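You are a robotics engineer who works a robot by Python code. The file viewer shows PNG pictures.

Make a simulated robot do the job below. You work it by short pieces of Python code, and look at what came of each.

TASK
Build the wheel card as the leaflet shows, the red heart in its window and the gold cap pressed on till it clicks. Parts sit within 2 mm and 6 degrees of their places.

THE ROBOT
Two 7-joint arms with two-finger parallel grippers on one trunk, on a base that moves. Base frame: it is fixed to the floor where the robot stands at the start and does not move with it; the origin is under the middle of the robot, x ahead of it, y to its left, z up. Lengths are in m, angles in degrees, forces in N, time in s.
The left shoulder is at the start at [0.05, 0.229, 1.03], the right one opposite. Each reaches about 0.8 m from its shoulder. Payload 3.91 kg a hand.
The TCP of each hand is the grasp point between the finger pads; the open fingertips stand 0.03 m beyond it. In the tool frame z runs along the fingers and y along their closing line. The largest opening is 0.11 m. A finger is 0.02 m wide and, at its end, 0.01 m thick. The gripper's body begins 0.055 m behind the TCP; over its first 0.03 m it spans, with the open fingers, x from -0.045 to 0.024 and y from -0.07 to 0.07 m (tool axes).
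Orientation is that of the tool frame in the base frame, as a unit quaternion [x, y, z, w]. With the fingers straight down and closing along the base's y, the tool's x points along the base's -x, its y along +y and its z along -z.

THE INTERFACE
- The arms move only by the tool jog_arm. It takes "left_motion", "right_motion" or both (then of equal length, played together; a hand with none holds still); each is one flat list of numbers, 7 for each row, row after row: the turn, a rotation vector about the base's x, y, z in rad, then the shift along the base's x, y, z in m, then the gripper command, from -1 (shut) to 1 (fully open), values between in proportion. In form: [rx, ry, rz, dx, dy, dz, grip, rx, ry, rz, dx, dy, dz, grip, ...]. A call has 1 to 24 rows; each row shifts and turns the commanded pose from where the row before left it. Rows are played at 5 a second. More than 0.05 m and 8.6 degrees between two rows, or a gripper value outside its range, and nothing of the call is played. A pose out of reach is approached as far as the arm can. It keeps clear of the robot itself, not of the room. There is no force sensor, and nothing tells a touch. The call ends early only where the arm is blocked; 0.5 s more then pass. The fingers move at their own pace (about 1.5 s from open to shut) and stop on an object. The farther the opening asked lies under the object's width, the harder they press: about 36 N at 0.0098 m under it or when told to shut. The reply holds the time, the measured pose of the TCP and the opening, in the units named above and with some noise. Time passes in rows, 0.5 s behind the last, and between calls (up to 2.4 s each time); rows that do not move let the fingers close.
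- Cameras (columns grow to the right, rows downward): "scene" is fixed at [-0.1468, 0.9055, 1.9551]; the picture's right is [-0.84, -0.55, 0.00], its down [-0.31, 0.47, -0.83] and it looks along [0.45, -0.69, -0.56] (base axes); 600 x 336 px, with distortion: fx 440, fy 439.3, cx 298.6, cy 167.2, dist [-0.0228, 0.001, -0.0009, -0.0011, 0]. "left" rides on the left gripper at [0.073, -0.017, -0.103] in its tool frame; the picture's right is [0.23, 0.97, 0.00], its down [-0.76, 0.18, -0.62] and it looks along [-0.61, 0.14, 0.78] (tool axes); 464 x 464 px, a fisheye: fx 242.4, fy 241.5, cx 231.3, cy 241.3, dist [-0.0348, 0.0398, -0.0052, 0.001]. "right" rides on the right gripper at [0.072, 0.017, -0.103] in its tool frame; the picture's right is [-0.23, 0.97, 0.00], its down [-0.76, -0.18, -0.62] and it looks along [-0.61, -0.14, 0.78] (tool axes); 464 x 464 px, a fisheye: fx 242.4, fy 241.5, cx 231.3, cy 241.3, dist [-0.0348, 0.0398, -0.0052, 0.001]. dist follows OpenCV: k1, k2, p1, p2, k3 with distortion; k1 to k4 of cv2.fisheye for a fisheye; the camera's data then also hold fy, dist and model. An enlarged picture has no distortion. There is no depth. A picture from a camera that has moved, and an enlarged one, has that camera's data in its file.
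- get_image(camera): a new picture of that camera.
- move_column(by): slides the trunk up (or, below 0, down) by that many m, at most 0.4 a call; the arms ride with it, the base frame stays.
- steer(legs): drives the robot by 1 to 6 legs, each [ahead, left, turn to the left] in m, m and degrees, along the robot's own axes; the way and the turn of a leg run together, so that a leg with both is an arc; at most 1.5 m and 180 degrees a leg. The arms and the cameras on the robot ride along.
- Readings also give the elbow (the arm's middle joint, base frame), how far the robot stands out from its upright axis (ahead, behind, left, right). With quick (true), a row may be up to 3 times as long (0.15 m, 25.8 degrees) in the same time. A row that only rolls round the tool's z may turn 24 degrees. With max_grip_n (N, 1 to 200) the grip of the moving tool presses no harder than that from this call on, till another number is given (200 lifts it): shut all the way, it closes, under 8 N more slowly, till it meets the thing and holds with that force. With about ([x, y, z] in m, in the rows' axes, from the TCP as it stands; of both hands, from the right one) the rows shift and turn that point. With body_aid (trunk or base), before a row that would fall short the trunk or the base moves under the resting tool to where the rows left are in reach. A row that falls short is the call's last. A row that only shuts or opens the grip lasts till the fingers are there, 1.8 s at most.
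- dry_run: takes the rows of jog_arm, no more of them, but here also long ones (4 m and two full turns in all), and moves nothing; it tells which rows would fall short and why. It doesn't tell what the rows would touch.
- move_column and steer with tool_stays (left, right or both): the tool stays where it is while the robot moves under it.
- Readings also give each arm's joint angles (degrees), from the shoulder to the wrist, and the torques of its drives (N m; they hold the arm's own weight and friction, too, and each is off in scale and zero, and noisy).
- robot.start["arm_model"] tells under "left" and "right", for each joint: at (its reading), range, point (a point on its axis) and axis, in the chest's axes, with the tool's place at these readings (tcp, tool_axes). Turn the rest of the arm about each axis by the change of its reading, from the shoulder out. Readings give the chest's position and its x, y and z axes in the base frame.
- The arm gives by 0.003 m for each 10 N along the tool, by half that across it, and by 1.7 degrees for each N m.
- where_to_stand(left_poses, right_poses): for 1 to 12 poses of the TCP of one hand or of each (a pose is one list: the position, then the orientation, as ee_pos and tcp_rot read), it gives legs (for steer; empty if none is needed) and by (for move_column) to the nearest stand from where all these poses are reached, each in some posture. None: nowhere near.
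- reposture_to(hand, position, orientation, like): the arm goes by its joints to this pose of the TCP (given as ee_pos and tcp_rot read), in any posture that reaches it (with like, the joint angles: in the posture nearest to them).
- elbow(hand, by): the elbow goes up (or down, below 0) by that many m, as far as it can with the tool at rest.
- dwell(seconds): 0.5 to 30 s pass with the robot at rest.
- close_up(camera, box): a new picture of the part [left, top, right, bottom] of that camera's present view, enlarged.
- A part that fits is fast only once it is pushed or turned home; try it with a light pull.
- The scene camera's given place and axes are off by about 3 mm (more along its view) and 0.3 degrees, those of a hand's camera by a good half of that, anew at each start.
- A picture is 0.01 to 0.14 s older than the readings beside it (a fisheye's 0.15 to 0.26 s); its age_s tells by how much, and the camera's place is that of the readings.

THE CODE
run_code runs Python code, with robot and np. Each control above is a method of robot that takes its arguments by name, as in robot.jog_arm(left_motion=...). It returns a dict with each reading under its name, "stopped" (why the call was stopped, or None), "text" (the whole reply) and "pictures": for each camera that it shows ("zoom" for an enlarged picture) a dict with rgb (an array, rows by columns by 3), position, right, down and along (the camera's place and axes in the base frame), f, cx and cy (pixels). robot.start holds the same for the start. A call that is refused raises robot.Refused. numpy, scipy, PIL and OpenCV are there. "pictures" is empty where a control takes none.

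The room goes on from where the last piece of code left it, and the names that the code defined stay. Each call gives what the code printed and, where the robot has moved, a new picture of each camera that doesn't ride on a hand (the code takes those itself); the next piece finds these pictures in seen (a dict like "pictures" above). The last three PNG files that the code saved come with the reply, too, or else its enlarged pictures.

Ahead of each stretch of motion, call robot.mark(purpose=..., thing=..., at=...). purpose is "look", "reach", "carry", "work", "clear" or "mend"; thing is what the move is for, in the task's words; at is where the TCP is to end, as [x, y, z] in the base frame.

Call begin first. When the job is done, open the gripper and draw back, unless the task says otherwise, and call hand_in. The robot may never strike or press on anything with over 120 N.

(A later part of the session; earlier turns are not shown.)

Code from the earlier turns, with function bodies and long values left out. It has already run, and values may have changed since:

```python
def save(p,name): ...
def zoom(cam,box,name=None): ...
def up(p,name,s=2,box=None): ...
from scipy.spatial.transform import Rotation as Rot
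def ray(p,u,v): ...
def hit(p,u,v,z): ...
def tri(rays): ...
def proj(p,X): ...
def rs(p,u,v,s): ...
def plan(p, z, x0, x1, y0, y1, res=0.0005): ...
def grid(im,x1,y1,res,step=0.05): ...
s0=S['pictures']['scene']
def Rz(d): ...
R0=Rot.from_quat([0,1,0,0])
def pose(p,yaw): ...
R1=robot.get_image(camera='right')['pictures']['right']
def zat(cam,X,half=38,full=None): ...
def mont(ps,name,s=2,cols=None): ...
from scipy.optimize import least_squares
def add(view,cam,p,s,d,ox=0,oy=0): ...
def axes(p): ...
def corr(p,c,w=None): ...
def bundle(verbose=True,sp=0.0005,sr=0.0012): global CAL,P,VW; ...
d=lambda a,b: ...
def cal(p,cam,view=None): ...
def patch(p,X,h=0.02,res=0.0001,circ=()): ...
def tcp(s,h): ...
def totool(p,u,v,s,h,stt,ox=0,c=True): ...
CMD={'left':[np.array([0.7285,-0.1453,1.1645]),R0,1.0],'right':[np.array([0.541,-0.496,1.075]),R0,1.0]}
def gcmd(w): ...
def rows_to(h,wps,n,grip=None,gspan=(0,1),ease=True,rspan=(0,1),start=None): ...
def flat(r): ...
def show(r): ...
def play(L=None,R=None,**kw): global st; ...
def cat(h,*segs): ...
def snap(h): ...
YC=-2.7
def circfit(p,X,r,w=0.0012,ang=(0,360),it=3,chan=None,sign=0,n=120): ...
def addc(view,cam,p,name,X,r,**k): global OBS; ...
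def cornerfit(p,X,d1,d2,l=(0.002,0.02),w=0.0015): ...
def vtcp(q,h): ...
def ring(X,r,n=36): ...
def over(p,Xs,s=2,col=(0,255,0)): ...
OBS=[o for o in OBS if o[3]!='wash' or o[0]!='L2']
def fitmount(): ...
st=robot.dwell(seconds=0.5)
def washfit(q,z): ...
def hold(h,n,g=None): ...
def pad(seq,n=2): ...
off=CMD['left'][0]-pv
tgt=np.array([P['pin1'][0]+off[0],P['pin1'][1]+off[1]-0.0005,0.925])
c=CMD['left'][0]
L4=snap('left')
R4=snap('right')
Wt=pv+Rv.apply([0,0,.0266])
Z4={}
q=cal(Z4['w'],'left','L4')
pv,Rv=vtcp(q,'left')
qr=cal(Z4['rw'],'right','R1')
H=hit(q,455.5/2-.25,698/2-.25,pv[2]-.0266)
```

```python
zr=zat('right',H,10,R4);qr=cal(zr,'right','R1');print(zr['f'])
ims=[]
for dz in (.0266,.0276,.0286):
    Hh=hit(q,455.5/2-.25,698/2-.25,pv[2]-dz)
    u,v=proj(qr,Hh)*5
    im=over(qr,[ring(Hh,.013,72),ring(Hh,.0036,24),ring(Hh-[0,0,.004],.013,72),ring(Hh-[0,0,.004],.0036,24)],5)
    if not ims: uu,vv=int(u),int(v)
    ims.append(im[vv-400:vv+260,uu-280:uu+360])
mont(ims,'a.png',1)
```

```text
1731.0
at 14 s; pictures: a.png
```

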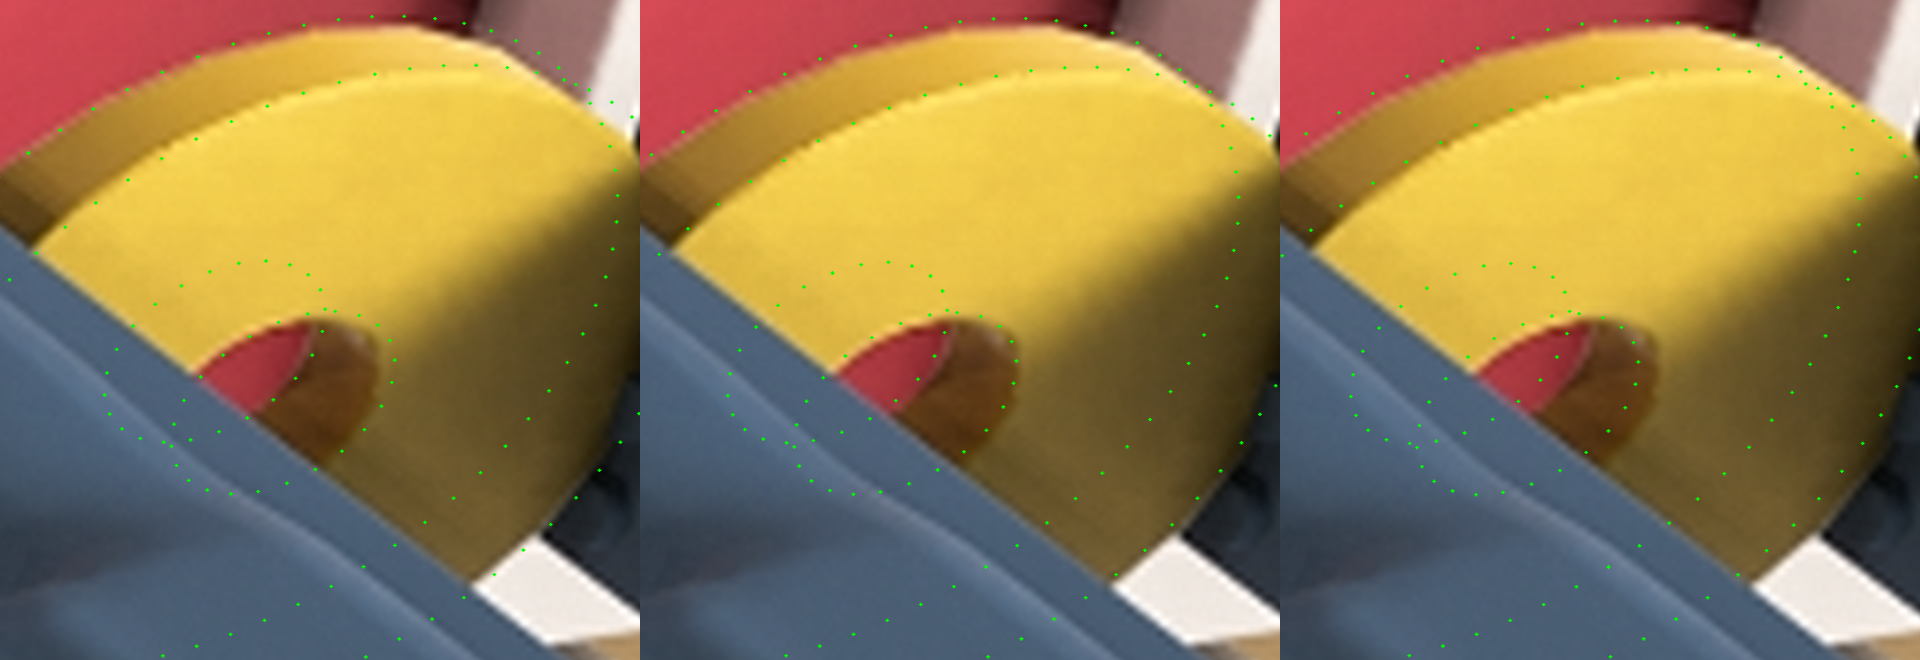

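```python
H=hit(q,455.5/2-.25,698/2-.25,pv[2]-.0274);Htool=Rv.inv().apply(H-pv);print(H,Htool)
tgt=CMD['left'][0]+(P['pin1']+[0,0,.0062]-H)
robot.mark(purpose='carry',thing='yellow washer',at=[float(tgt[0]),float(tgt[1]),0.863])
play(L=pad(rows_to('left',([tgt],YC),6)))
L5=snap('left');R5=snap('right')
pv,Rv=vtcp(cal(L5,'left','L4'),'left');H=pv+Rv.apply(Htool);print(H)
Z5={}
Z5['w']=zat('left',H,36,L5);Z5['pin2']=zat('left',P['pin2'],40,L5);Z5['nl']=zat('left',P['n3'],30,L5);Z5['nr']=zat('left',P['n1'],30,L5)
Z5['rw']=zat('right',H,20,R5)
mont([Z5['w'],Z5['pin2']],'a.png');mont([Z5['nl'],Z5['nr']],'b.png');mont([Z5['rw']],'c.png',3)
```

```text
[ 0.6669 -0.2747  0.8973] [-0.0018  0.0001  0.0274]
t 15.7 stopped None
left [ 0.6625 -0.2769  0.8826] cmd [ 0.6629 -0.2754  0.8818] open 0.0242 roterr [0.12 0.11 0.06] [111.0, 3.0, -108.7, 84.2, -66.5, 76.0, -107.8] [12.68, 1.2, 4.71, -2.28, 0.16, 0.0, 0.2]
right [ 0.5404 -0.497   1.0752] cmd [ 0.541 -0.496  1.075] open 0.11 roterr [-0.11  0.11  0.  ] [-6.0, 128.8, 36.3, 116.1, -43.4, 93.6, -137.4] [5.84, 5.49, 4.09, -4.29, 0.03, 0.0, -0.01]
left cam [ 0.5906 -0.2905  0.9846] in tool(meas) [ 0.0714 -0.0167 -0.1019] in tool(cmd) [ 0.0715 -0.0185 -0.1028] along [-0.6038  0.1453  0.7838]
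right cam [ 0.4703 -0.48    1.1791] in tool(meas) [ 0.0703  0.0168 -0.1038] in tool(cmd) [ 0.0707  0.016  -0.1041] along [-0.6064 -0.1409  0.7826]
[ 0.6652 -0.2749  0.8535]
at 16 s; pictures: scene, a.png, b.png, c.png
```

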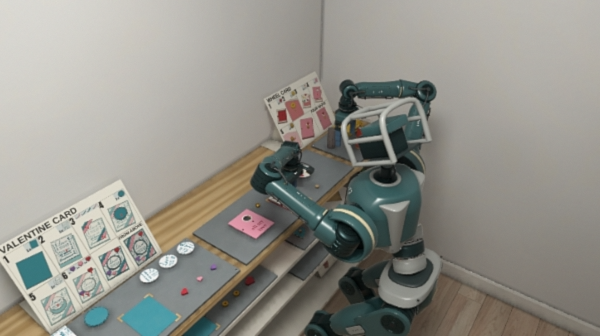

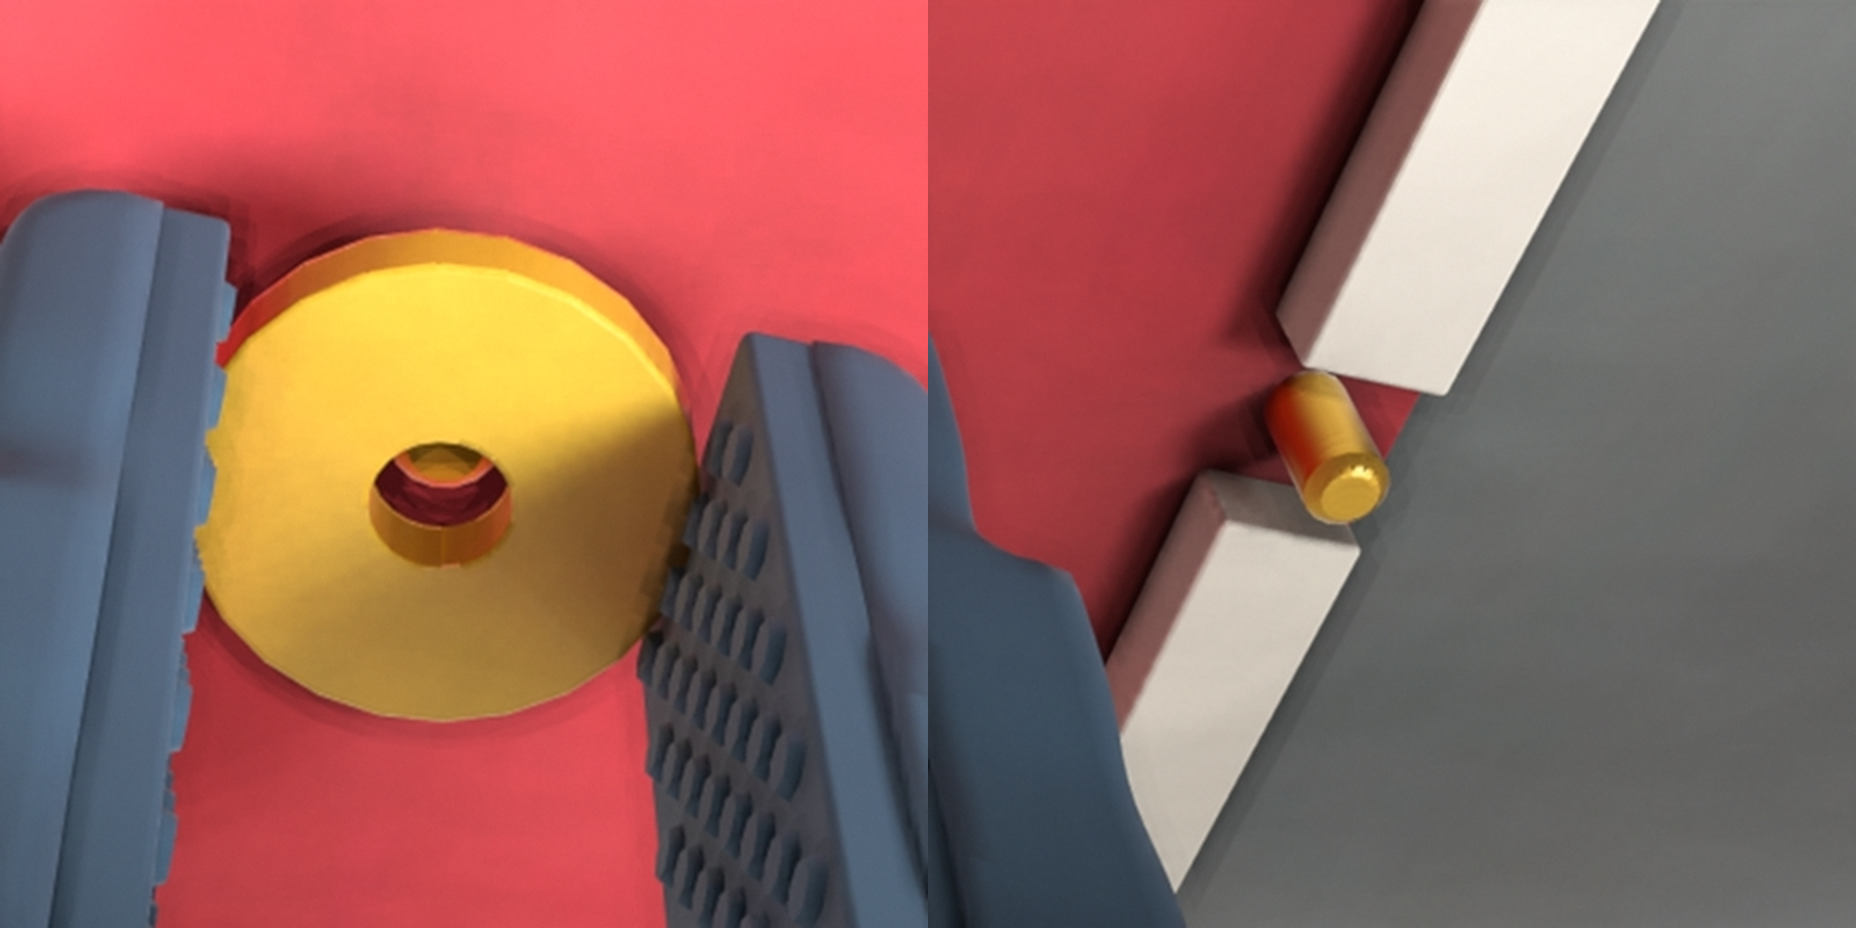

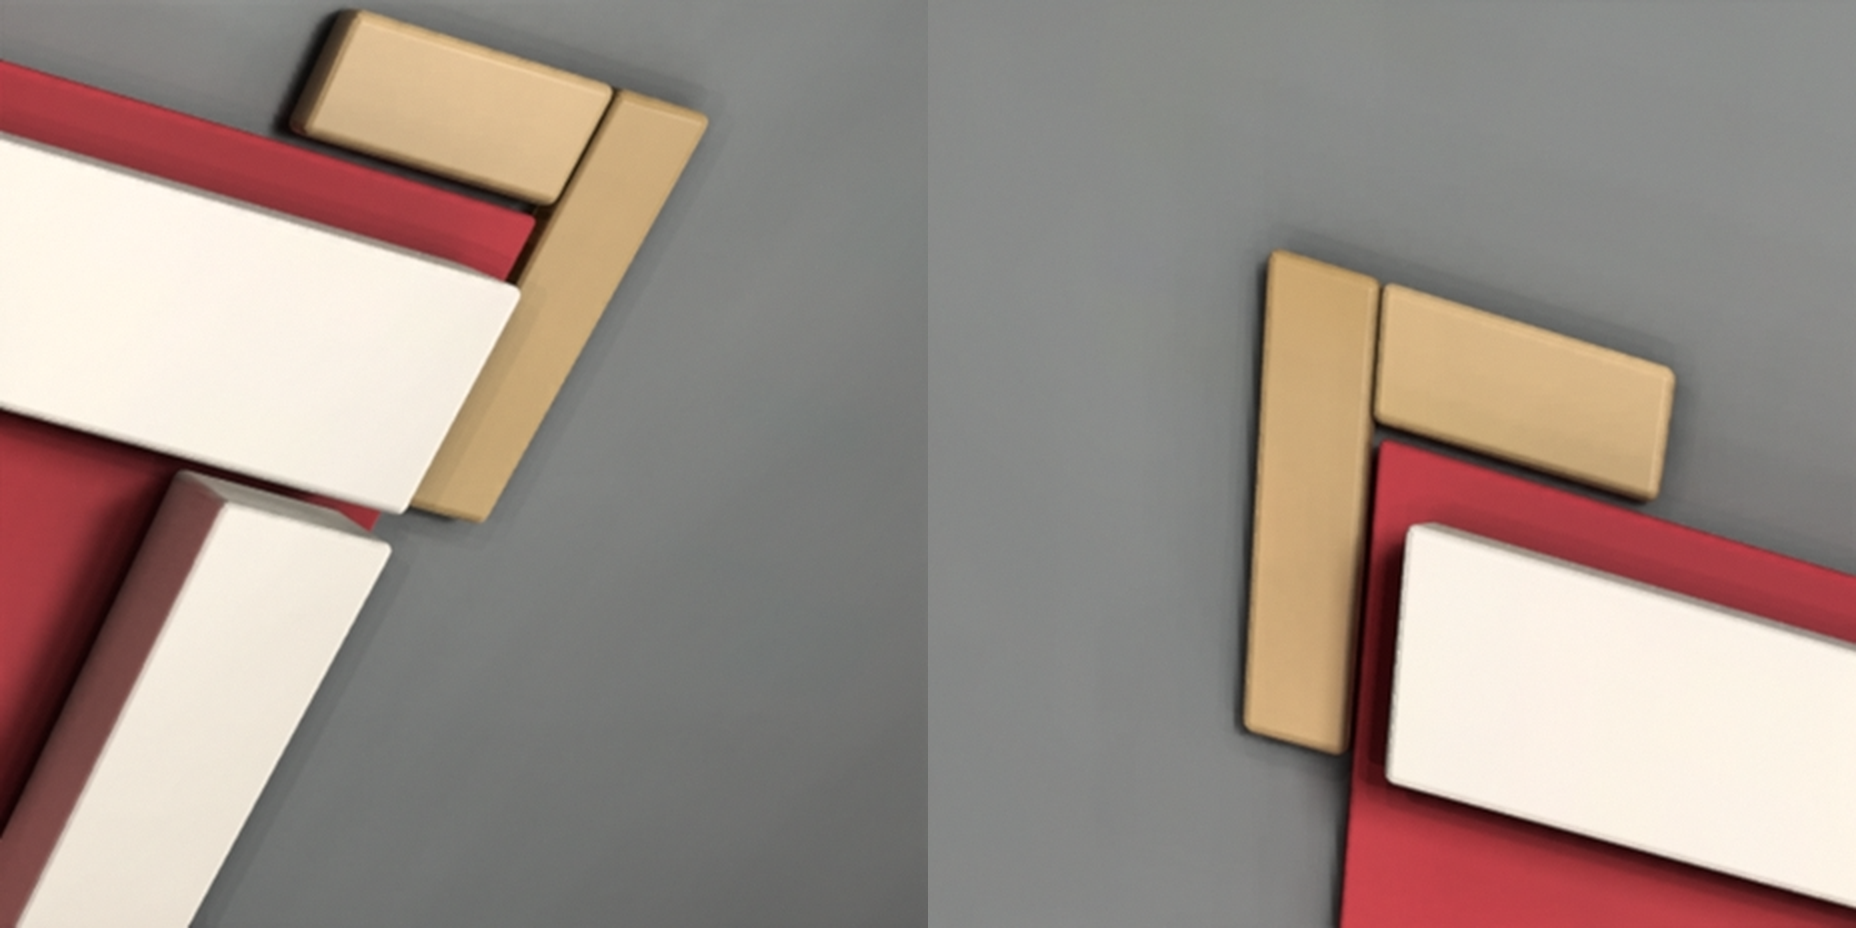

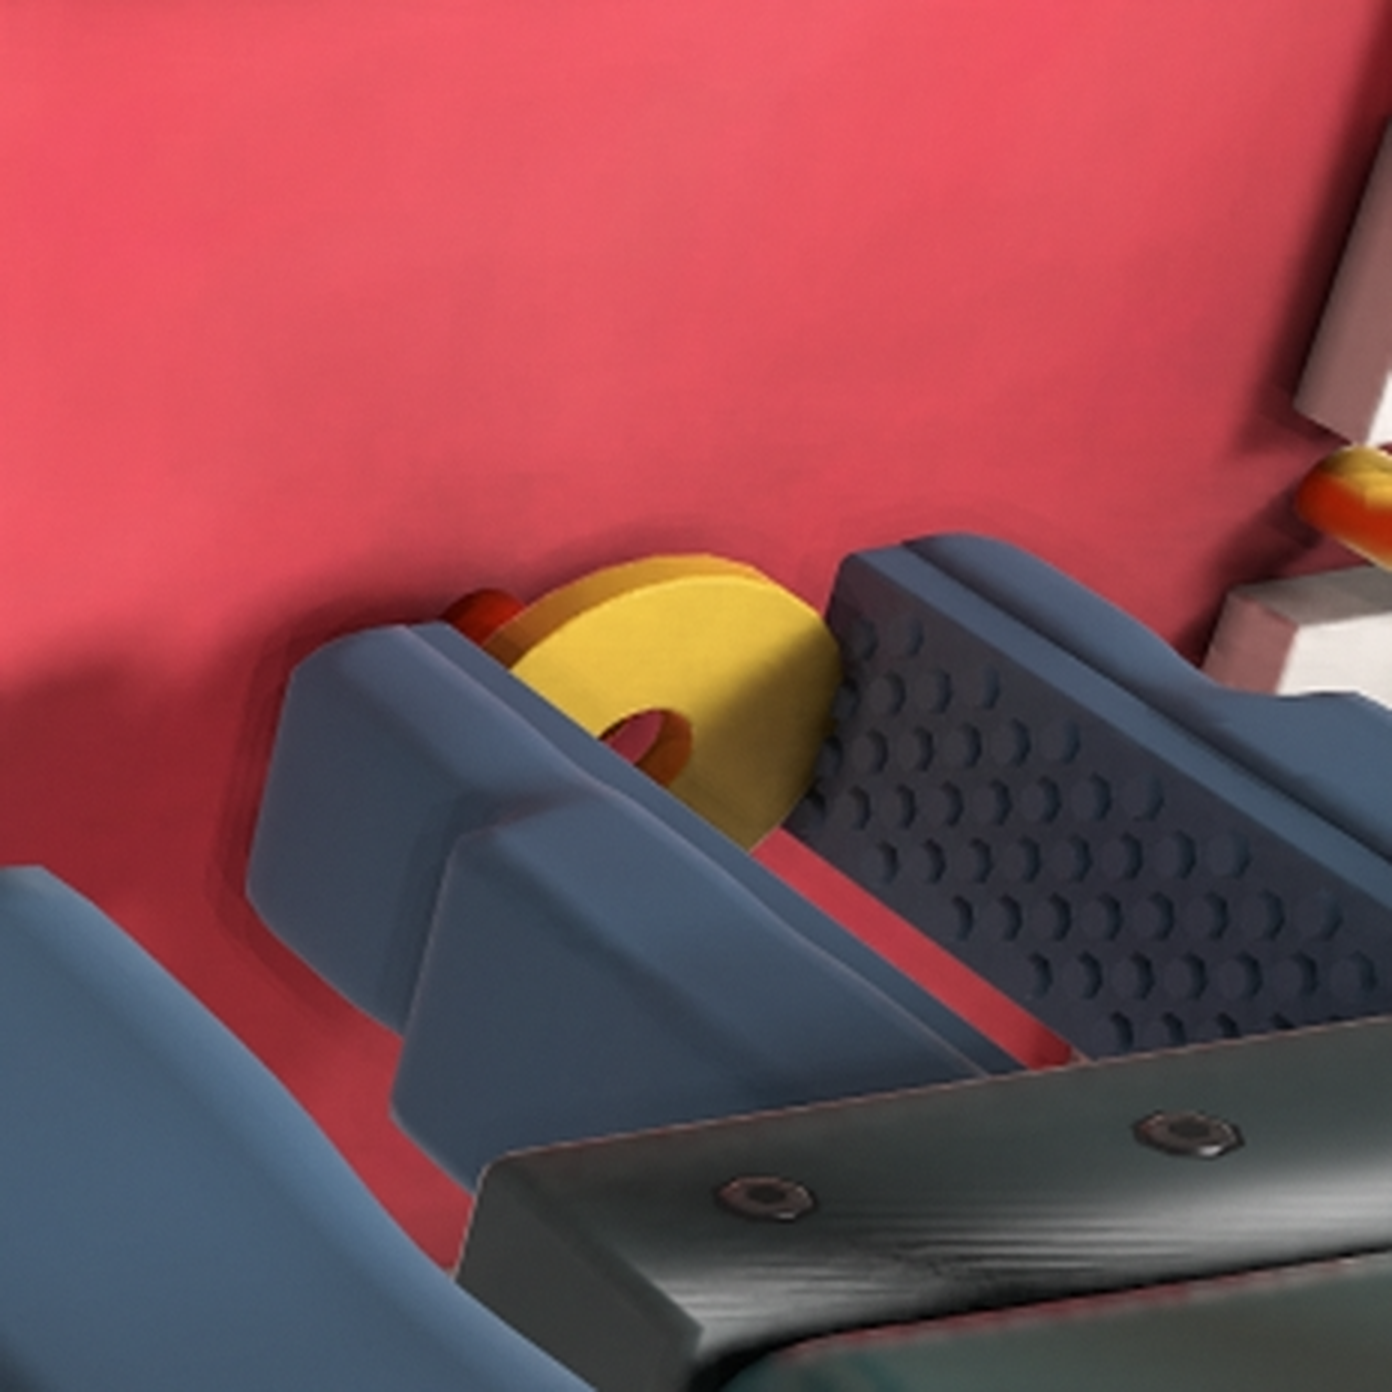

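```python
add('L5','left',Z5['pin2'],2,dict(pin2=(1350,495),a4=(1305,364),a3=(1446,396),b1=(1225,519),b2=(1361,549)),928)
add('L5','left',Z5['nl'],2,dict(n2=(521,287),n3=(403,515),a1=(226,501),a2=(393,545),cNL=(535,214),jNL=(709,119)))
add('L5','left',Z5['nr'],2,dict(n1=(1409,525),n4=(1386,781),cNR=(1381,441),jNR=(1271,250)),928)
OBS=[o for o in OBS if not(o[0]=='R1' and o[3]=='a4')]
bundle(sp=0.0005,sr=0.002);fitmount()
q=cal(Z5['w'],'left','L5');pv,Rv=vtcp(q,'left');print('vtcp',pv,np.degrees((Rv*CMD['left'][1].inv()).as_rotvec()))
H=hit(q,441/2-.25,504.5/2-.25,pv[2]-.0274);print(H,Rv.inv().apply(H-pv),'pin-hole',P['pin1']-H,P['pin1'],P['cNL'],P['n1'])
qr=cal(Z5['rw'],'right','R1')
mont([over(q,[ring(H,.013),ring(H,.0036),ring(P['pin1'],.002),ring(P['pin1']-[0,0,.001],.003)],4)[600:1400,500:1300],over(qr,[ring(H,.013),ring(H,.0036),ring(H-[0,0,.004],.013),ring(P['pin1']-[0,0,.016],.003)],4)[600:1400,500:1300]],'a.png',1)
```

```text
cost 73.27715838425625 418
left [ 0.2437 -0.7806  0.5606] [0.1366 0.0932 0.1282]
right [-0.2361  0.8648 -0.625 ] [ 0.1147 -0.03    0.0957]
scene [-0.0831  0.9258 -1.0963] [ 0.0079 -0.0778  0.0475]
L0 [-0.0234 -0.694  -0.1515] [ 0.0103  0.1092 -0.0346]
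L1 [-0.0511 -0.1382  0.7437] [-0.0795 -0.0912  0.0112]
L2 [ 0.0403  0.1039 -0.1009] [0.1273 0.0595 0.0488]
L4 [-0.2822  0.3918 -0.023 ] [0.0372 0.1436 0.0257]
L5 [ 0.3082  0.1686 -0.3536] [-0.0016 -0.1018 -0.0794]
R1 [ 0.0265 -0.0492  0.165 ] [ 0.0312  0.0563 -0.0582]
bad [('R1', 'a1', array([ 1.3, -0.1])), ('R1', 'cNR', array([0.3, 1.7])), ('L0', 'pin2', array([-1. ,  1.6])), ('L1', 'cap', array([-1.9, -0.2])), ('R1', 'pin2', array([-1.3,  0.3])), ('R1', 'a3', array([-1.3,  0.3])), ('R1', 'n4', array([-1.7, -0.2]))]
left [ 0.0734 -0.0177 -0.1023] [0.1623 0.0589 0.1258] [0.0097 0.0555] [ 0.1 -0.6 -0.1  0.6 -0.5  0.4  0.4 -0.5]
right [ 0.0728  0.0157 -0.1038] [ 0.1172 -0.0798  0.1526] [0.0095 0.0552] [ 0.4  0.7 -0.6 -0.9 -0.2 -0.8  0.3  1.1]
vtcp [ 0.6645 -0.2755  0.8809] [0.1791 0.1494 0.0762]
[ 0.6662 -0.2755  0.8535] [-0.0018  0.0001  0.0274] pin-hole [-0.0004  0.0003 -0.0056] [ 0.6658 -0.2751  0.8479] [ 0.5987 -0.2061  0.8318] [ 0.5968 -0.3109  0.8398]
at 16 s; pictures: a.png
```

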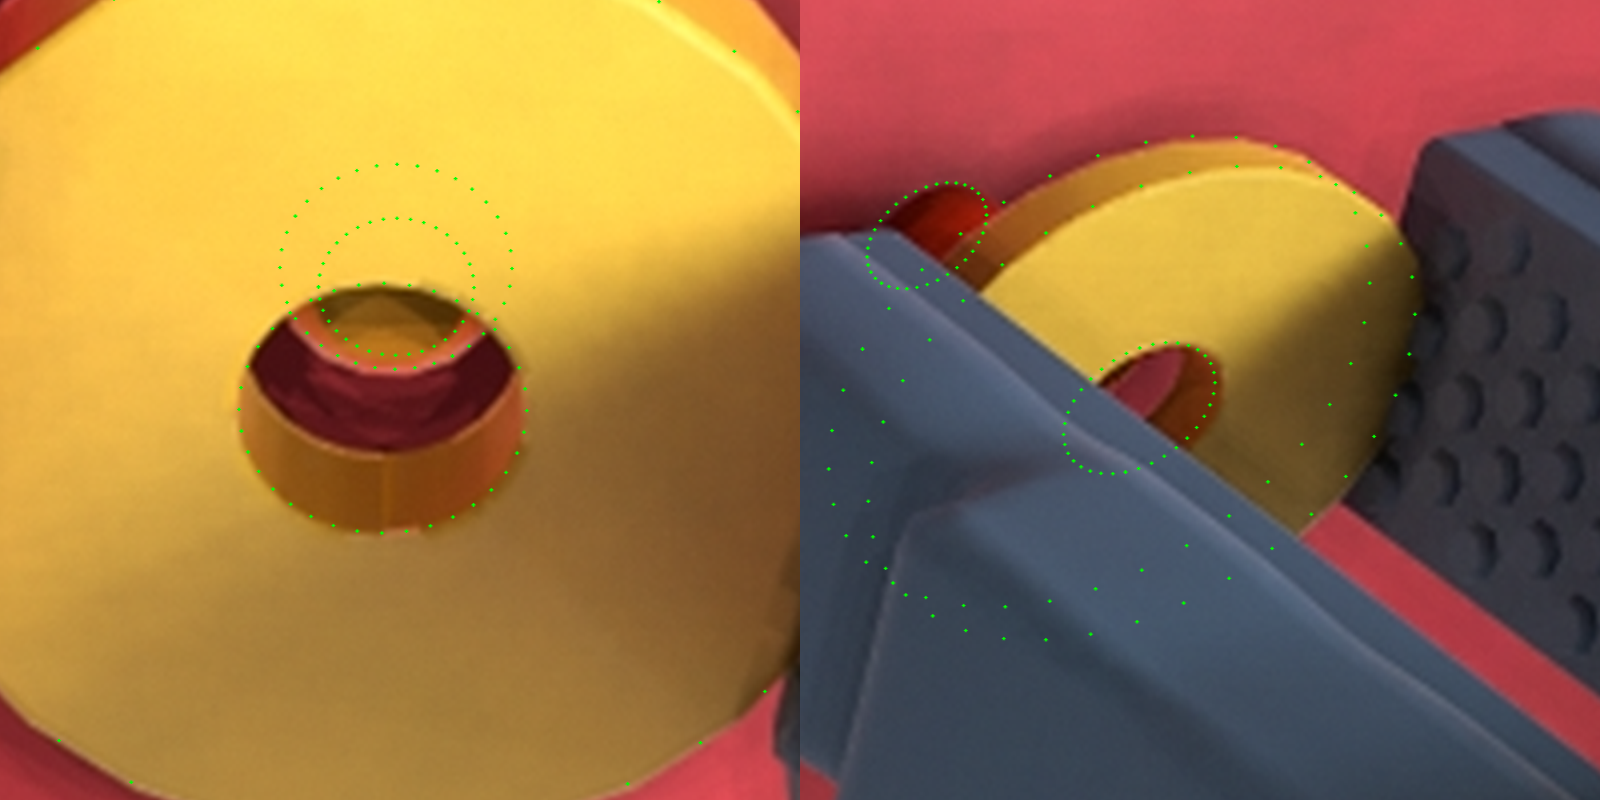

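```python
c=CMD['left'][0].copy()
a=c+[-0.0001,0.0003,-0.001]; tgt=a+[0,0,-0.0165]
play(L=pad(cat('left',((([a],YC),1),{}),((([tgt],YC),6),{})),1))
L6=snap('left');R6=snap('right')
pv,Rv=vtcp(cal(L6,'left','L5'),'left');H=pv+Rv.apply(Htool);print(H)
z=zat('left',H,40,L6);zr=zat('right',H,20,R6)
Wf=np.r_[P['pin1'][:2],0.8358]
mont([over(cal(z,'left','L5'),[ring(Wf,.013),ring(P['pin1'],.002)]),over(cal(zr,'right','R1'),[ring(Wf,.013),ring(P['pin1'],.002)])],'a.png',1)
```

```text
t 17.4 stopped None
left [ 0.6623 -0.2749  0.8657] cmd [ 0.6628 -0.2751  0.8643] open 0.0242 roterr [0.12 0.11 0.06] [109.5, 2.9, -109.7, 84.7, -68.0, 74.4, -107.3] [13.11, 0.71, 4.76, -1.9, 0.29, -0.01, 0.17]
right [ 0.5405 -0.497   1.0753] cmd [ 0.541 -0.496  1.075] open 0.11 roterr [-0.11  0.11  0.  ] [-6.0, 128.9, 36.3, 116.1, -43.4, 93.6, -137.4] [5.79, 5.5, 4.0, -4.08, 0.02, -0.02, -0.01]
left cam [ 0.5916 -0.2896  0.9672] in tool(meas) [ 0.0702 -0.0177 -0.1014] in tool(cmd) [ 0.0705 -0.0179 -0.1029] along [-0.6048  0.146   0.7829]
right cam [ 0.4703 -0.4799  1.1791] in tool(meas) [ 0.0704  0.0169 -0.1037] in tool(cmd) [ 0.0707  0.0161 -0.1041] along [-0.6065 -0.141   0.7825]
[ 0.6674 -0.2745  0.8362]
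at 17 s; pictures: scene, a.png
```

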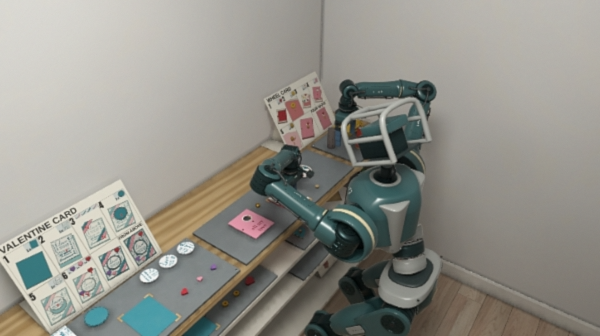

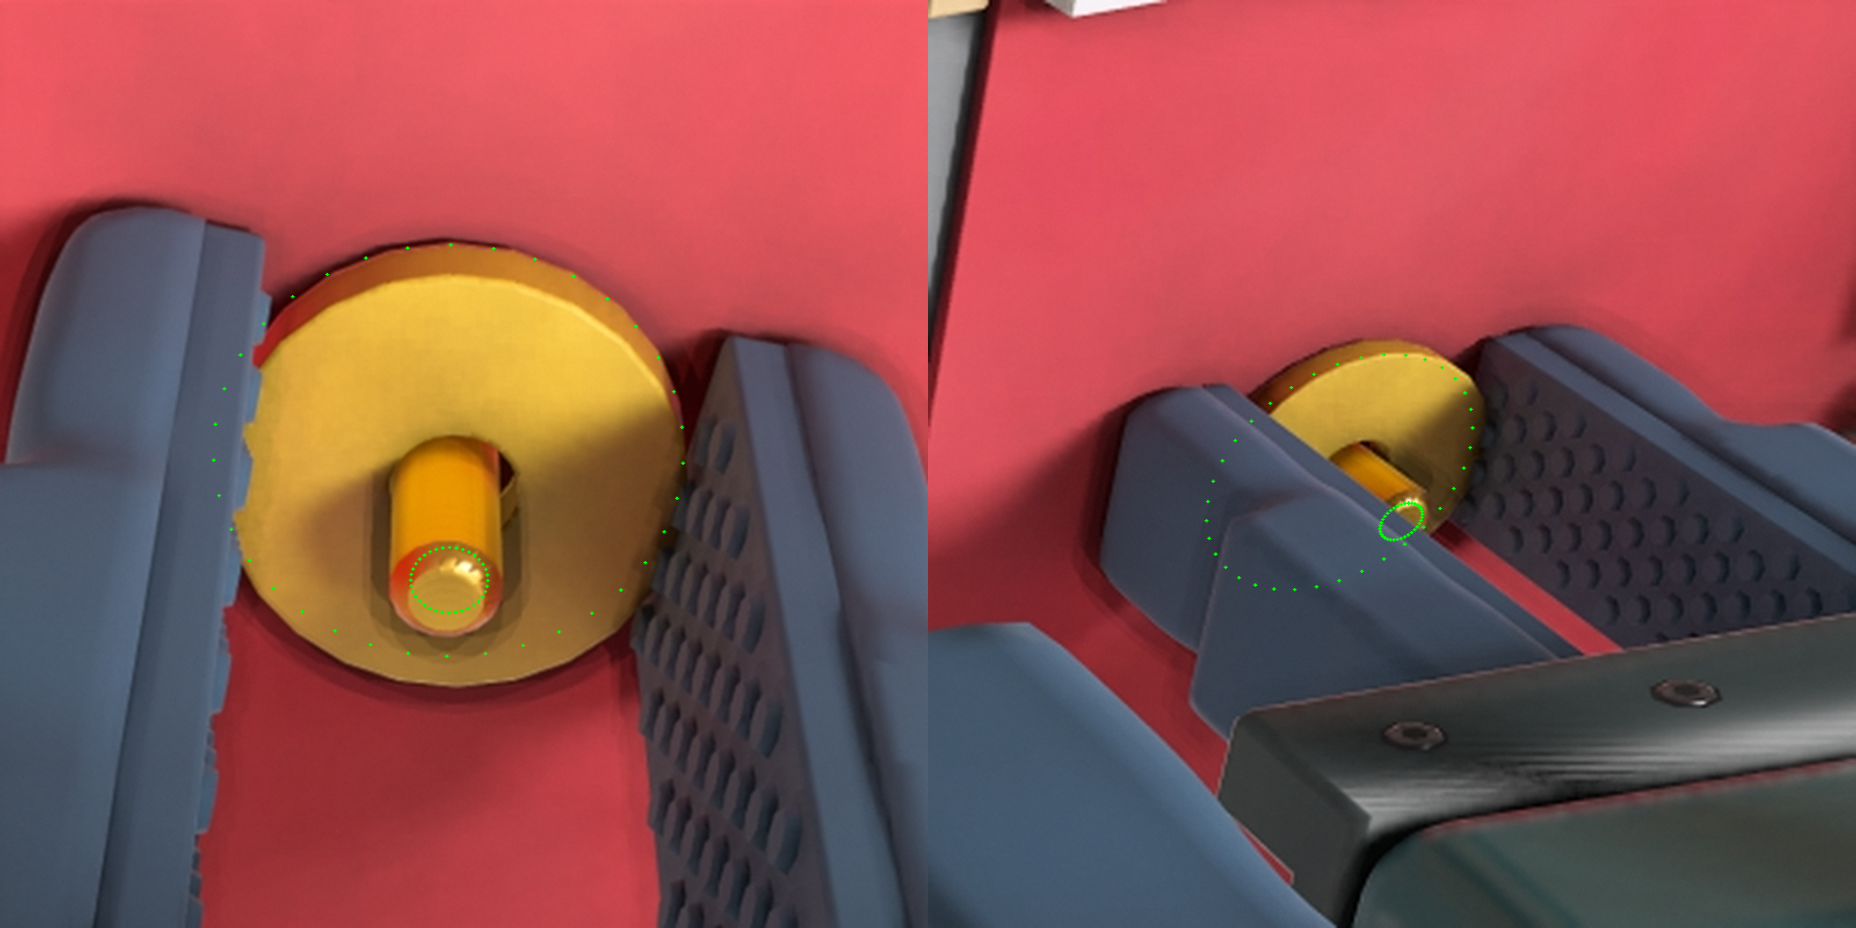

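```python
AM=robot.start['arm_model']
def fk(h,qd,chest=None):
    m=AM[h]; chest=np.array(st['chest position']) if chest is None else chest
    R_=np.eye(3);t=np.zeros(3);pts=[]
    for i in range(7):
        pt=np.array(m['point'][i]);ax=np.array(m['axis'][i]);ax=ax/np.linalg.norm(ax)
        pts.append(R_@pt+t+chest)
        Ri=Rot.from_rotvec(ax*np.radians(qd[i]-m['at'][i])).as_matrix()
        t=t+R_@(pt-Ri@pt);R_=R_@Ri
    return R_@np.array(m['tcp'])+t+chest,Rot.from_matrix(R_@np.array(m['tool_axes']).T),np.array(pts)
print(fk('left',st['left_joint angles'])[0],st['left_ee_pos'])
def ik(h,p,yaw,q0,w=1e-4):
    Rt=Rz(yaw)*R0; lim=np.array(AM[h]['range'])
    def f(x):
        a,b,_=fk(h,x); return np.r_[(a-p)*10,(b*Rt.inv()).as_rotvec(),w*(x-q0)]
    s=least_squares(f,np.clip(q0,lim[:,0]+1,lim[:,1]-1),bounds=(lim[:,0],lim[:,1]));return s.x,np.abs(s.fun[:6]).max()
qa=np.array(st['right_joint angles'])
for p in ([0.73,-0.455,0.95],[0.66,-0.46,1.0],[0.6,-0.47,1.03]):
  for q0 in ([110,35,-110,85,-70,80,-140],[80,45,-80,85,-90,70,-140],[50,45,-50,85,-100,60,-130]):
    qb,e=ik('right',np.array(p),-11,np.array(q0,float))
    path=[fk('right',qa+(qb-qa)*u) for u in np.linspace(0,1,11)]
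    T=np.array([x[0] for x in path]);tilt=max(np.degrees(np.arccos(-x[1].apply([0,0,1])[2])) for x in path)
    print(p,qb.round(0),round(e,4),'min',T.min(0),'max',T.max(0),'tilt',round(tilt),'elbow',path[-1][2][3])
qc,e=ik('right',np.array([0.666,-0.275,0.865]),-135.7,np.array([110,10,-110,85,-70,80,0.]));print(qc,e)
```

```text
[ 0.6619 -0.2745  0.8657] [0.6623, -0.2749, 0.8657]
[0.73, -0.455, 0.95] [ 118.   41. -112.   88.  -69.   88. -127.] 0.0 min [ 0.5415 -0.6166  0.9292] max [ 0.73   -0.4525  1.0761] tilt 37 elbow [ 0.4954 -0.643   1.1417]
[0.73, -0.455, 0.95] [  98.   43.  -83.   88.  -84.  103. -123.] 0.0 min [ 0.5415 -0.6364  0.9309] max [ 0.73   -0.455   1.0784] tilt 28 elbow [ 0.5125 -0.6502  1.0695]
[0.73, -0.455, 0.95] [  84.   40.  -61.   88.  -96.  115. -123.] 0.0 min [ 0.5415 -0.648   0.9287] max [ 0.73   -0.455   1.0794] tilt 23 elbow [ 0.5254 -0.6366  1.0152]
[0.66, -0.46, 1.0] [ 127.   49. -109.  102.  -65.   95. -119.] 0.0 min [ 0.5382 -0.6032  0.9796] max [ 0.66   -0.4596  1.0775] tilt 33 elbow [ 0.4526 -0.6752  1.1575]
[0.66, -0.46, 1.0] [ 104.   50.  -79.  102.  -76.  109. -114.] 0.0 min [ 0.5377 -0.6156  0.9788] max [ 0.66   -0.46    1.0787] tilt 25 elbow [ 0.4814 -0.6789  1.0872]
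[0.66, -0.46, 1.0] [  95.   49.  -68.  102.  -80.  115. -113.] 0.0 min [ 0.5377 -0.6193  0.9778] max [ 0.66   -0.46    1.0788] tilt 23 elbow [ 0.4925 -0.6733  1.0602]
[0.6, -0.47, 1.03] [ 133.   56. -106.  112.  -61.  100. -114.] 0.0 min [ 0.5258 -0.5942  1.0071] max [ 0.6    -0.47    1.0791] tilt 30 elbow [ 0.4166 -0.6998  1.1571]
[0.6, -0.47, 1.03] [ 108.   56.  -76.  112.  -68.  113. -108.] 0.0 min [ 0.5234 -0.6005  1.0062] max [ 0.6    -0.47    1.0794] tilt 24 elbow [ 0.4518 -0.7004  1.0961]
[0.6, -0.47, 1.03] [ 105.   56.  -71.  112.  -69.  115. -107.] 0.0001 min [ 0.5231 -0.6011  1.006 ] max [ 0.6    -0.47    1.0794] tilt 23 elbow [ 0.4574 -0.6987  1.0868]
[ 112.4553   19.9196 -113.5781   98.1912  -70.4259   72.5997   26.5476] 2.2780292641322073e-05
at 17 s; pictures: none, as the robot has not moved
```

```python
for nm,uv in dict(cyl=(331.5,147),bottle=(360,147)).items(): print(nm,hit(s0,*uv,0.83))
c=CMD['left'][0].copy()
robot.mark(purpose='clear',thing='yellow washer',at=[0.68,-0.045,0.98])
play(L=hold('left',1,gcmd(0.036)))
play(L=pad(rows_to('left',([c+[0,0,0.07],c+[0,0,0.115],[0.68,-0.045,0.98]],YC),12,grip=1.0,gspan=(0.25,1)),1))
L7=snap('left');R7=snap('right')
up(L7,'a.png',2)
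Z7={'l':zat('left',P['pin1'],30,L7),'r':zat('right',(P['pin1']+P['pin2'])/2,40,R7)}
allp=np.array([P[k] for k in P if k not in('wash',)])
mont([over(cal(Z7['l'],'left'),[allp,ring(Wf,.013)]),over(cal(Z7['r'],'right','R1'),[allp,ring(Wf,.013)])],'b.png',1)
```

```text
cyl [ 0.7241 -0.7257  0.83  ]
bottle [ 0.6069 -0.8022  0.83  ]
t 18.0 stopped None
left [ 0.6627 -0.2752  0.865 ] cmd [ 0.6628 -0.2751  0.8643] open 0.0362 roterr [0.12 0.11 0.06] [109.4, 2.8, -109.7, 84.4, -68.0, 74.5, -107.4] [12.54, 0.18, 4.88, -2.05, 0.24, 0.05, 0.18]
right [ 0.5405 -0.497   1.0753] cmd [ 0.541 -0.496  1.075] open 0.11 roterr [-0.11  0.11  0.  ] [-6.0, 128.9, 36.3, 116.0, -43.4, 93.6, -137.4] [5.89, 5.46, 4.03, -4.11, 0.02, -0.02, -0.01]
t 20.8 stopped None
left [ 0.6802 -0.046   0.9807] cmd [ 0.68  -0.045  0.98 ] open 0.11 roterr [-0.23  0.01 -0.16] [122.0, 40.1, -107.4, 98.2, -65.6, 90.5, -128.3] [11.59, -3.44, 4.9, -2.51, 0.17, 0.16, 0.2]
right [ 0.5404 -0.497   1.0753] cmd [ 0.541 -0.496  1.075] open 0.11 roterr [-0.11  0.11  0.  ] [-5.9, 128.9, 36.3, 115.9, -43.3, 93.7, -137.4] [5.83, 5.99, 4.08, -4.11, 0.01, -0.01, 0.0]
left cam [ 0.6085 -0.058   1.0818] in tool(meas) [ 0.071 -0.016 -0.101] in tool(cmd) [ 0.0708 -0.0164 -0.1018] along [-0.6088  0.136   0.7815]
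right cam [ 0.4703 -0.4799  1.1791] in tool(meas) [ 0.0703  0.0169 -0.1037] in tool(cmd) [ 0.0707  0.0161 -0.1041] along [-0.6065 -0.1408  0.7826]
at 21 s; pictures: scene, a.png, b.png
```

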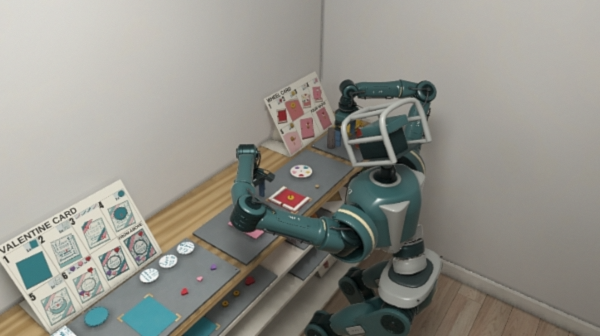

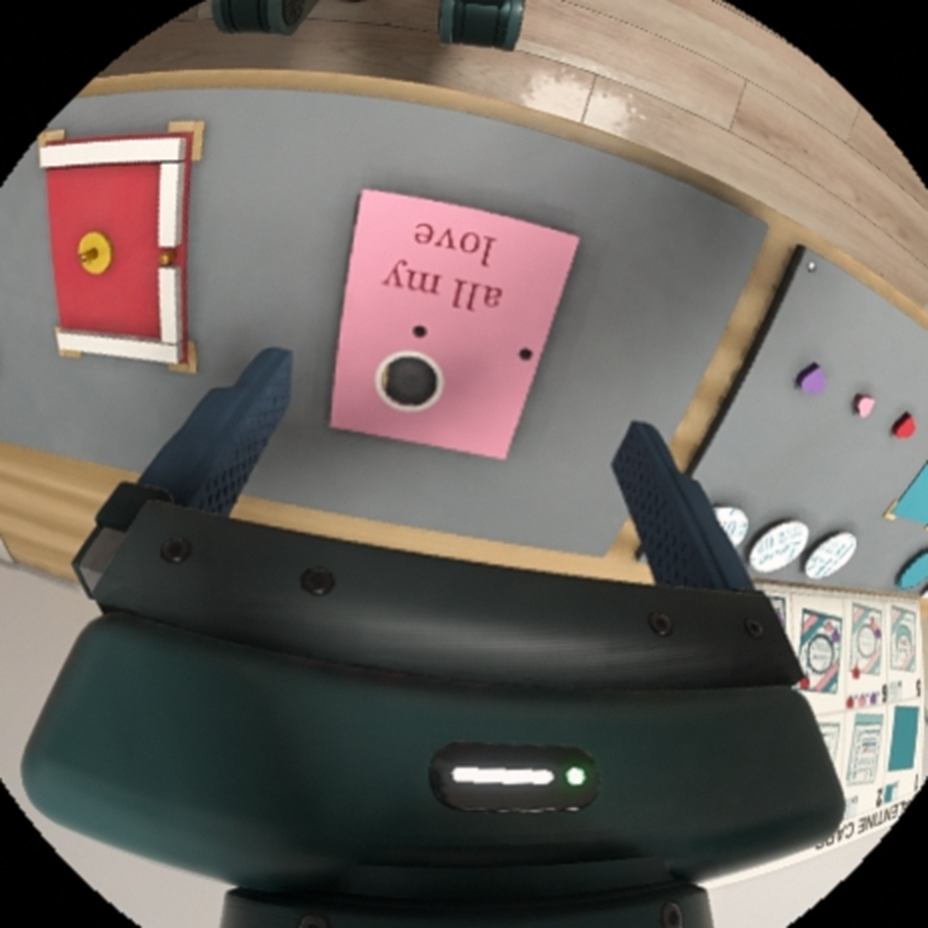

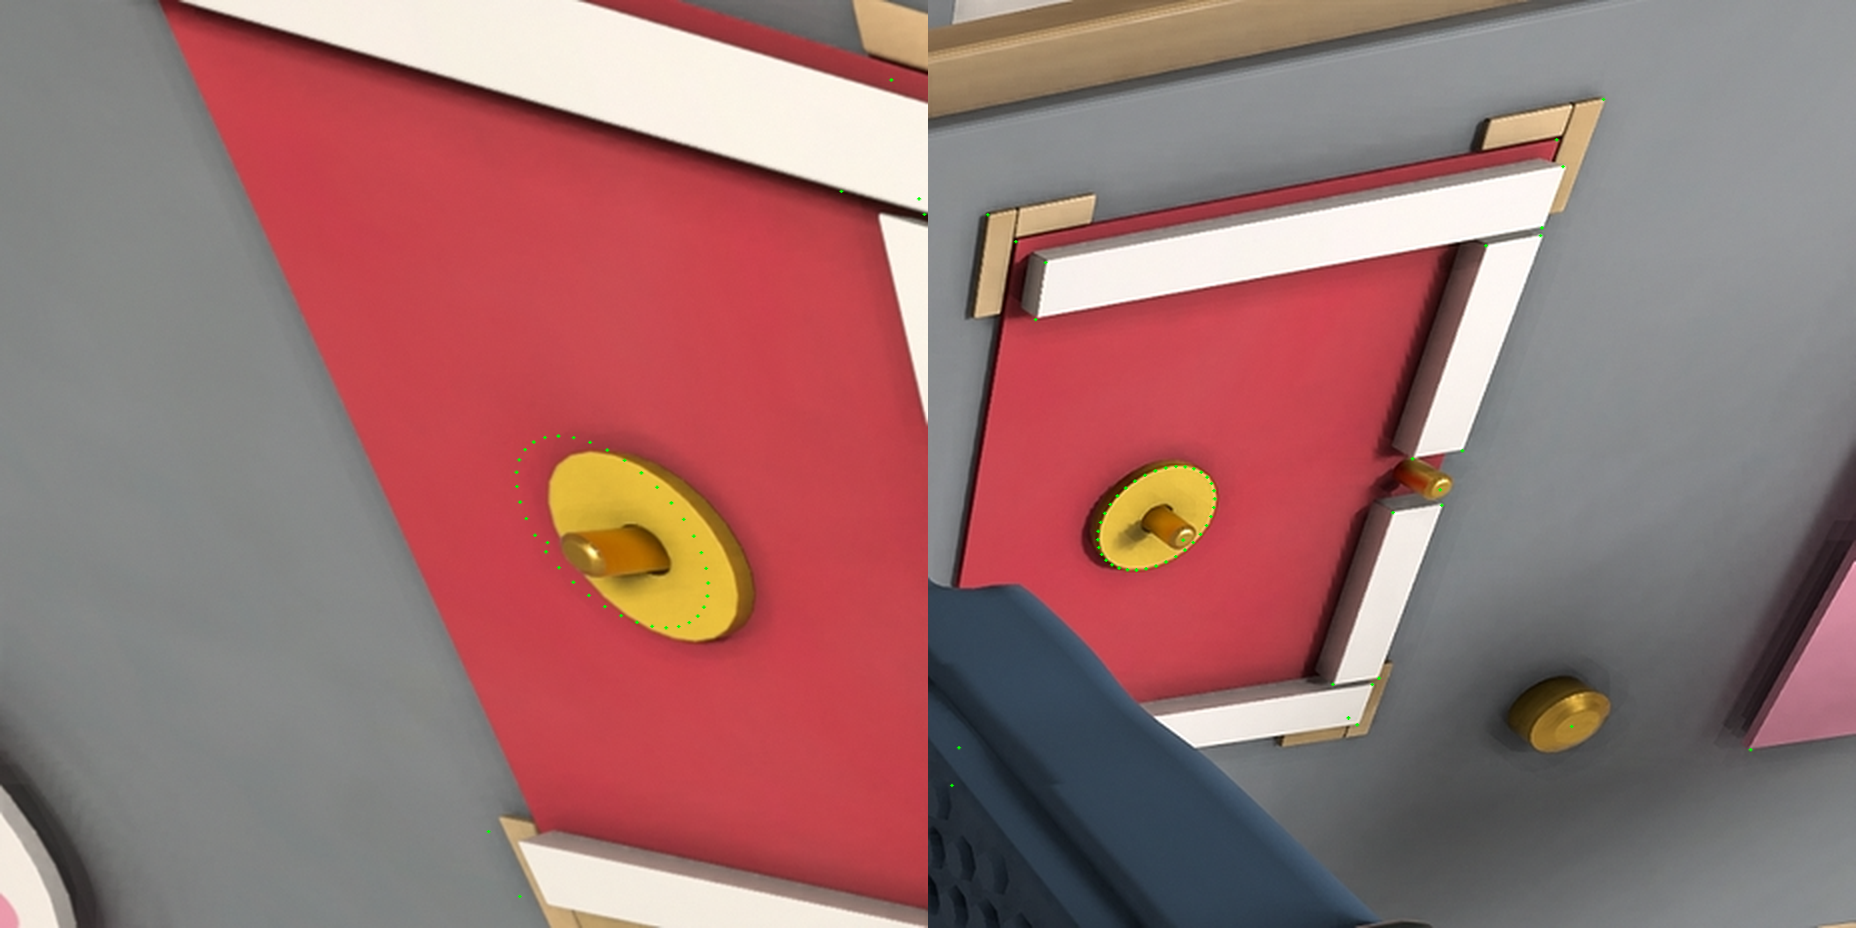

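```python
o,dd=ray(R1,54,258);B=np.array([0.607,-0.802]);t=((B-o[:2])@dd[:2])/(dd[:2]@dd[:2]);print('bottle top',o+t*dd)
qa=np.array(st['right_joint angles'])
pT=np.array([0.722,-0.455,0.97])
qb,e=ik('right',pT,-11,np.array([115,38,-108,88,-70,88,-128.]));print(qb)
for u in np.linspace(0,1,11):
    a,b,J=fk('right',qa+(qb-qa)*u)
    tips=np.array([a+b.apply([x,y,z]) for x,y,z in [(0,.065,.03),(0,-.065,.03),(.09,.02,-.1),(0,.08,-.06),(0,-.08,-.06)]])
    arm=np.array([J[3]+(J[5]-J[3])*k for k in np.linspace(0,1,8)])
    f=lambda X,c,top:np.hypot(np.linalg.norm(X[:,:2]-c,axis=1),np.maximum(0,X[:,2]-top)).min()
    print(round(u,1),a,'elbow',J[3],'cyl %.3f %.3f bottle %.3f %.3f'%(f(tips,[.724,-.726],.93),f(arm,[.724,-.726],.93),f(tips,B,1.0),f(arm,B,1.0)))
```

```text
bottle top [ 0.613  -0.7993  0.9556]
[ 118.645    42.2931 -108.4073   88.7453  -69.2647   92.1009 -125.5731]
0.0 [ 0.5423 -0.495   1.0766] elbow [ 0.3131 -0.6867  1.2326] cyl 0.272 0.444 bottle 0.255 0.372
0.1 [ 0.5468 -0.5522  1.078 ] elbow [ 0.276  -0.7169  1.1951] cyl 0.246 0.414 bottle 0.207 0.341
0.2 [ 0.5507 -0.5949  1.0622] elbow [ 0.2569 -0.7402  1.148 ] cyl 0.224 0.379 bottle 0.174 0.295
0.3 [ 0.5614 -0.617   1.0345] elbow [ 0.2581 -0.7555  1.0989] cyl 0.202 0.338 bottle 0.140 0.244
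0.4 [ 0.5815 -0.616   1.0032] elbow [ 0.2786 -0.7625  1.0556] cyl 0.183 0.290 bottle 0.118 0.194
0.5 [ 0.6084 -0.5942  0.976 ] elbow [ 0.3147 -0.761   1.0252] cyl 0.167 0.242 bottle 0.121 0.157
0.6 [ 0.637  -0.5578  0.9575] elbow [ 0.3601 -0.7513  1.0126] cyl 0.143 0.211 bottle 0.149 0.147
0.7 [ 0.6625 -0.5161  0.9479] elbow [ 0.4075 -0.7341  1.0198] cyl 0.144 0.210 bottle 0.192 0.157
0.8 [ 0.6838 -0.4793  0.946 ] elbow [ 0.4493 -0.7103  1.0464] cyl 0.165 0.229 bottle 0.235 0.174
0.9 [ 0.7027 -0.4569  0.9519] elbow [ 0.479  -0.681   1.0889] cyl 0.192 0.260 bottle 0.268 0.197
1.0 [ 0.722 -0.455  0.97 ] elbow [ 0.4916 -0.6474  1.142 ] cyl 0.208 0.303 bottle 0.288 0.240
at 21 s; pictures: none, as the robot has not moved
```

```python
YW=-11.0
robot.mark(purpose='reach',thing='wheel',at=[0.73,-0.4545,0.865])
r=robot.reposture_to(hand='right',position=list(map(float,pT)),orientation=list(map(float,(Rz(YW)*R0).as_quat())),like=list(map(float,qb)))
st=r;CMD['right']=[pT.copy(),Rz(YW)*R0,1.0];show(r);print(r['text'])
R8=snap('right');L8=snap('left')
up(R8,'a.png',2)
Z8={'w':zat('right',P['wh'],62,R8),'b':zat('right',P['pin1'],40,R8),'lb':zat('left',(P['pin1']+P['pin2'])/2,50,L8),'lc':zat('left',(P['h1']+P['h2'])/2,80,L8)}
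mont([Z8['w'],Z8['b']],'b.png');mont([Z8['lb'],Z8['lc']],'c.png')
```

```text
t 25.3 stopped None
left [ 0.6803 -0.0462  0.9805] cmd [ 0.68  -0.045  0.98 ] open 0.11 roterr [-0.11  0.   -0.05] [122.7, 39.9, -108.6, 98.3, -65.2, 89.8, -128.4] [11.05, -2.3, 5.14, -2.48, 0.27, 0.11, 0.14]
right [ 0.7224 -0.4537  0.9689] cmd [ 0.722 -0.455  0.97 ] open 0.11 roterr [-0.1   0.13 -0.14] [115.8, 42.6, -104.4, 88.4, -71.3, 94.2, -124.7] [13.5, -2.31, 5.95, -1.95, -0.05, 0.01, 0.03]
time: 25.3
left_ee_pos: [0.6803, -0.0462, 0.9805]
left_tcp_rot: [0.024, 1.0, -0.001, 0.0]
left_opening: 0.11
left_joint angles: [122.7, 39.9, -108.6, 98.3, -65.2, 89.8, -128.4]
left_joint torques: [11.05, -2.3, 5.14, -2.48, 0.27, 0.11, 0.14]
left_elbow: [0.4892, 0.1851, 1.1609]
right_ee_pos: [0.7224, -0.4537, 0.9689]
right_tcp_rot: [0.097, 0.995, -0.001, -0.001]
right_opening: 0.11
right_joint angles: [115.8, 42.6, -104.4, 88.4, -71.3, 94.2, -124.7]
right_joint torques: [13.5, -2.31, 5.95, -1.95, -0.05, 0.01, 0.03]
right_elbow: [0.4952, -0.6502, 1.1322]
trunk travel left (down, up): [-0.25, 0.253]
robot x, y, heading: [0.2258, -0.2279, 0.0]
stands out: [0.546, 0.295, 0.483, 0.493]
chest position: [0.2268, -0.2253, 1.0316]
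chest axes: [[1.0, 0.0, -0.0001], [0.0, 1.0, 0.0], [0.0001, 0.0, 1.0]]
right cam [ 0.6549 -0.4251  1.0732] in tool(meas) [ 0.0719  0.0148 -0.1042] in tool(cmd) [ 0.0716  0.0165 -0.1032] along [-0.6056 -0.1448  0.7826]
left cam [ 0.6073 -0.0581  1.0821] in tool(meas) [ 0.0723 -0.0156 -0.1016] in tool(cmd) [ 0.072  -0.0165 -0.1021] along [-0.6077  0.1391  0.7819]
at 25 s; pictures: scene, a.png, b.png, c.png
```

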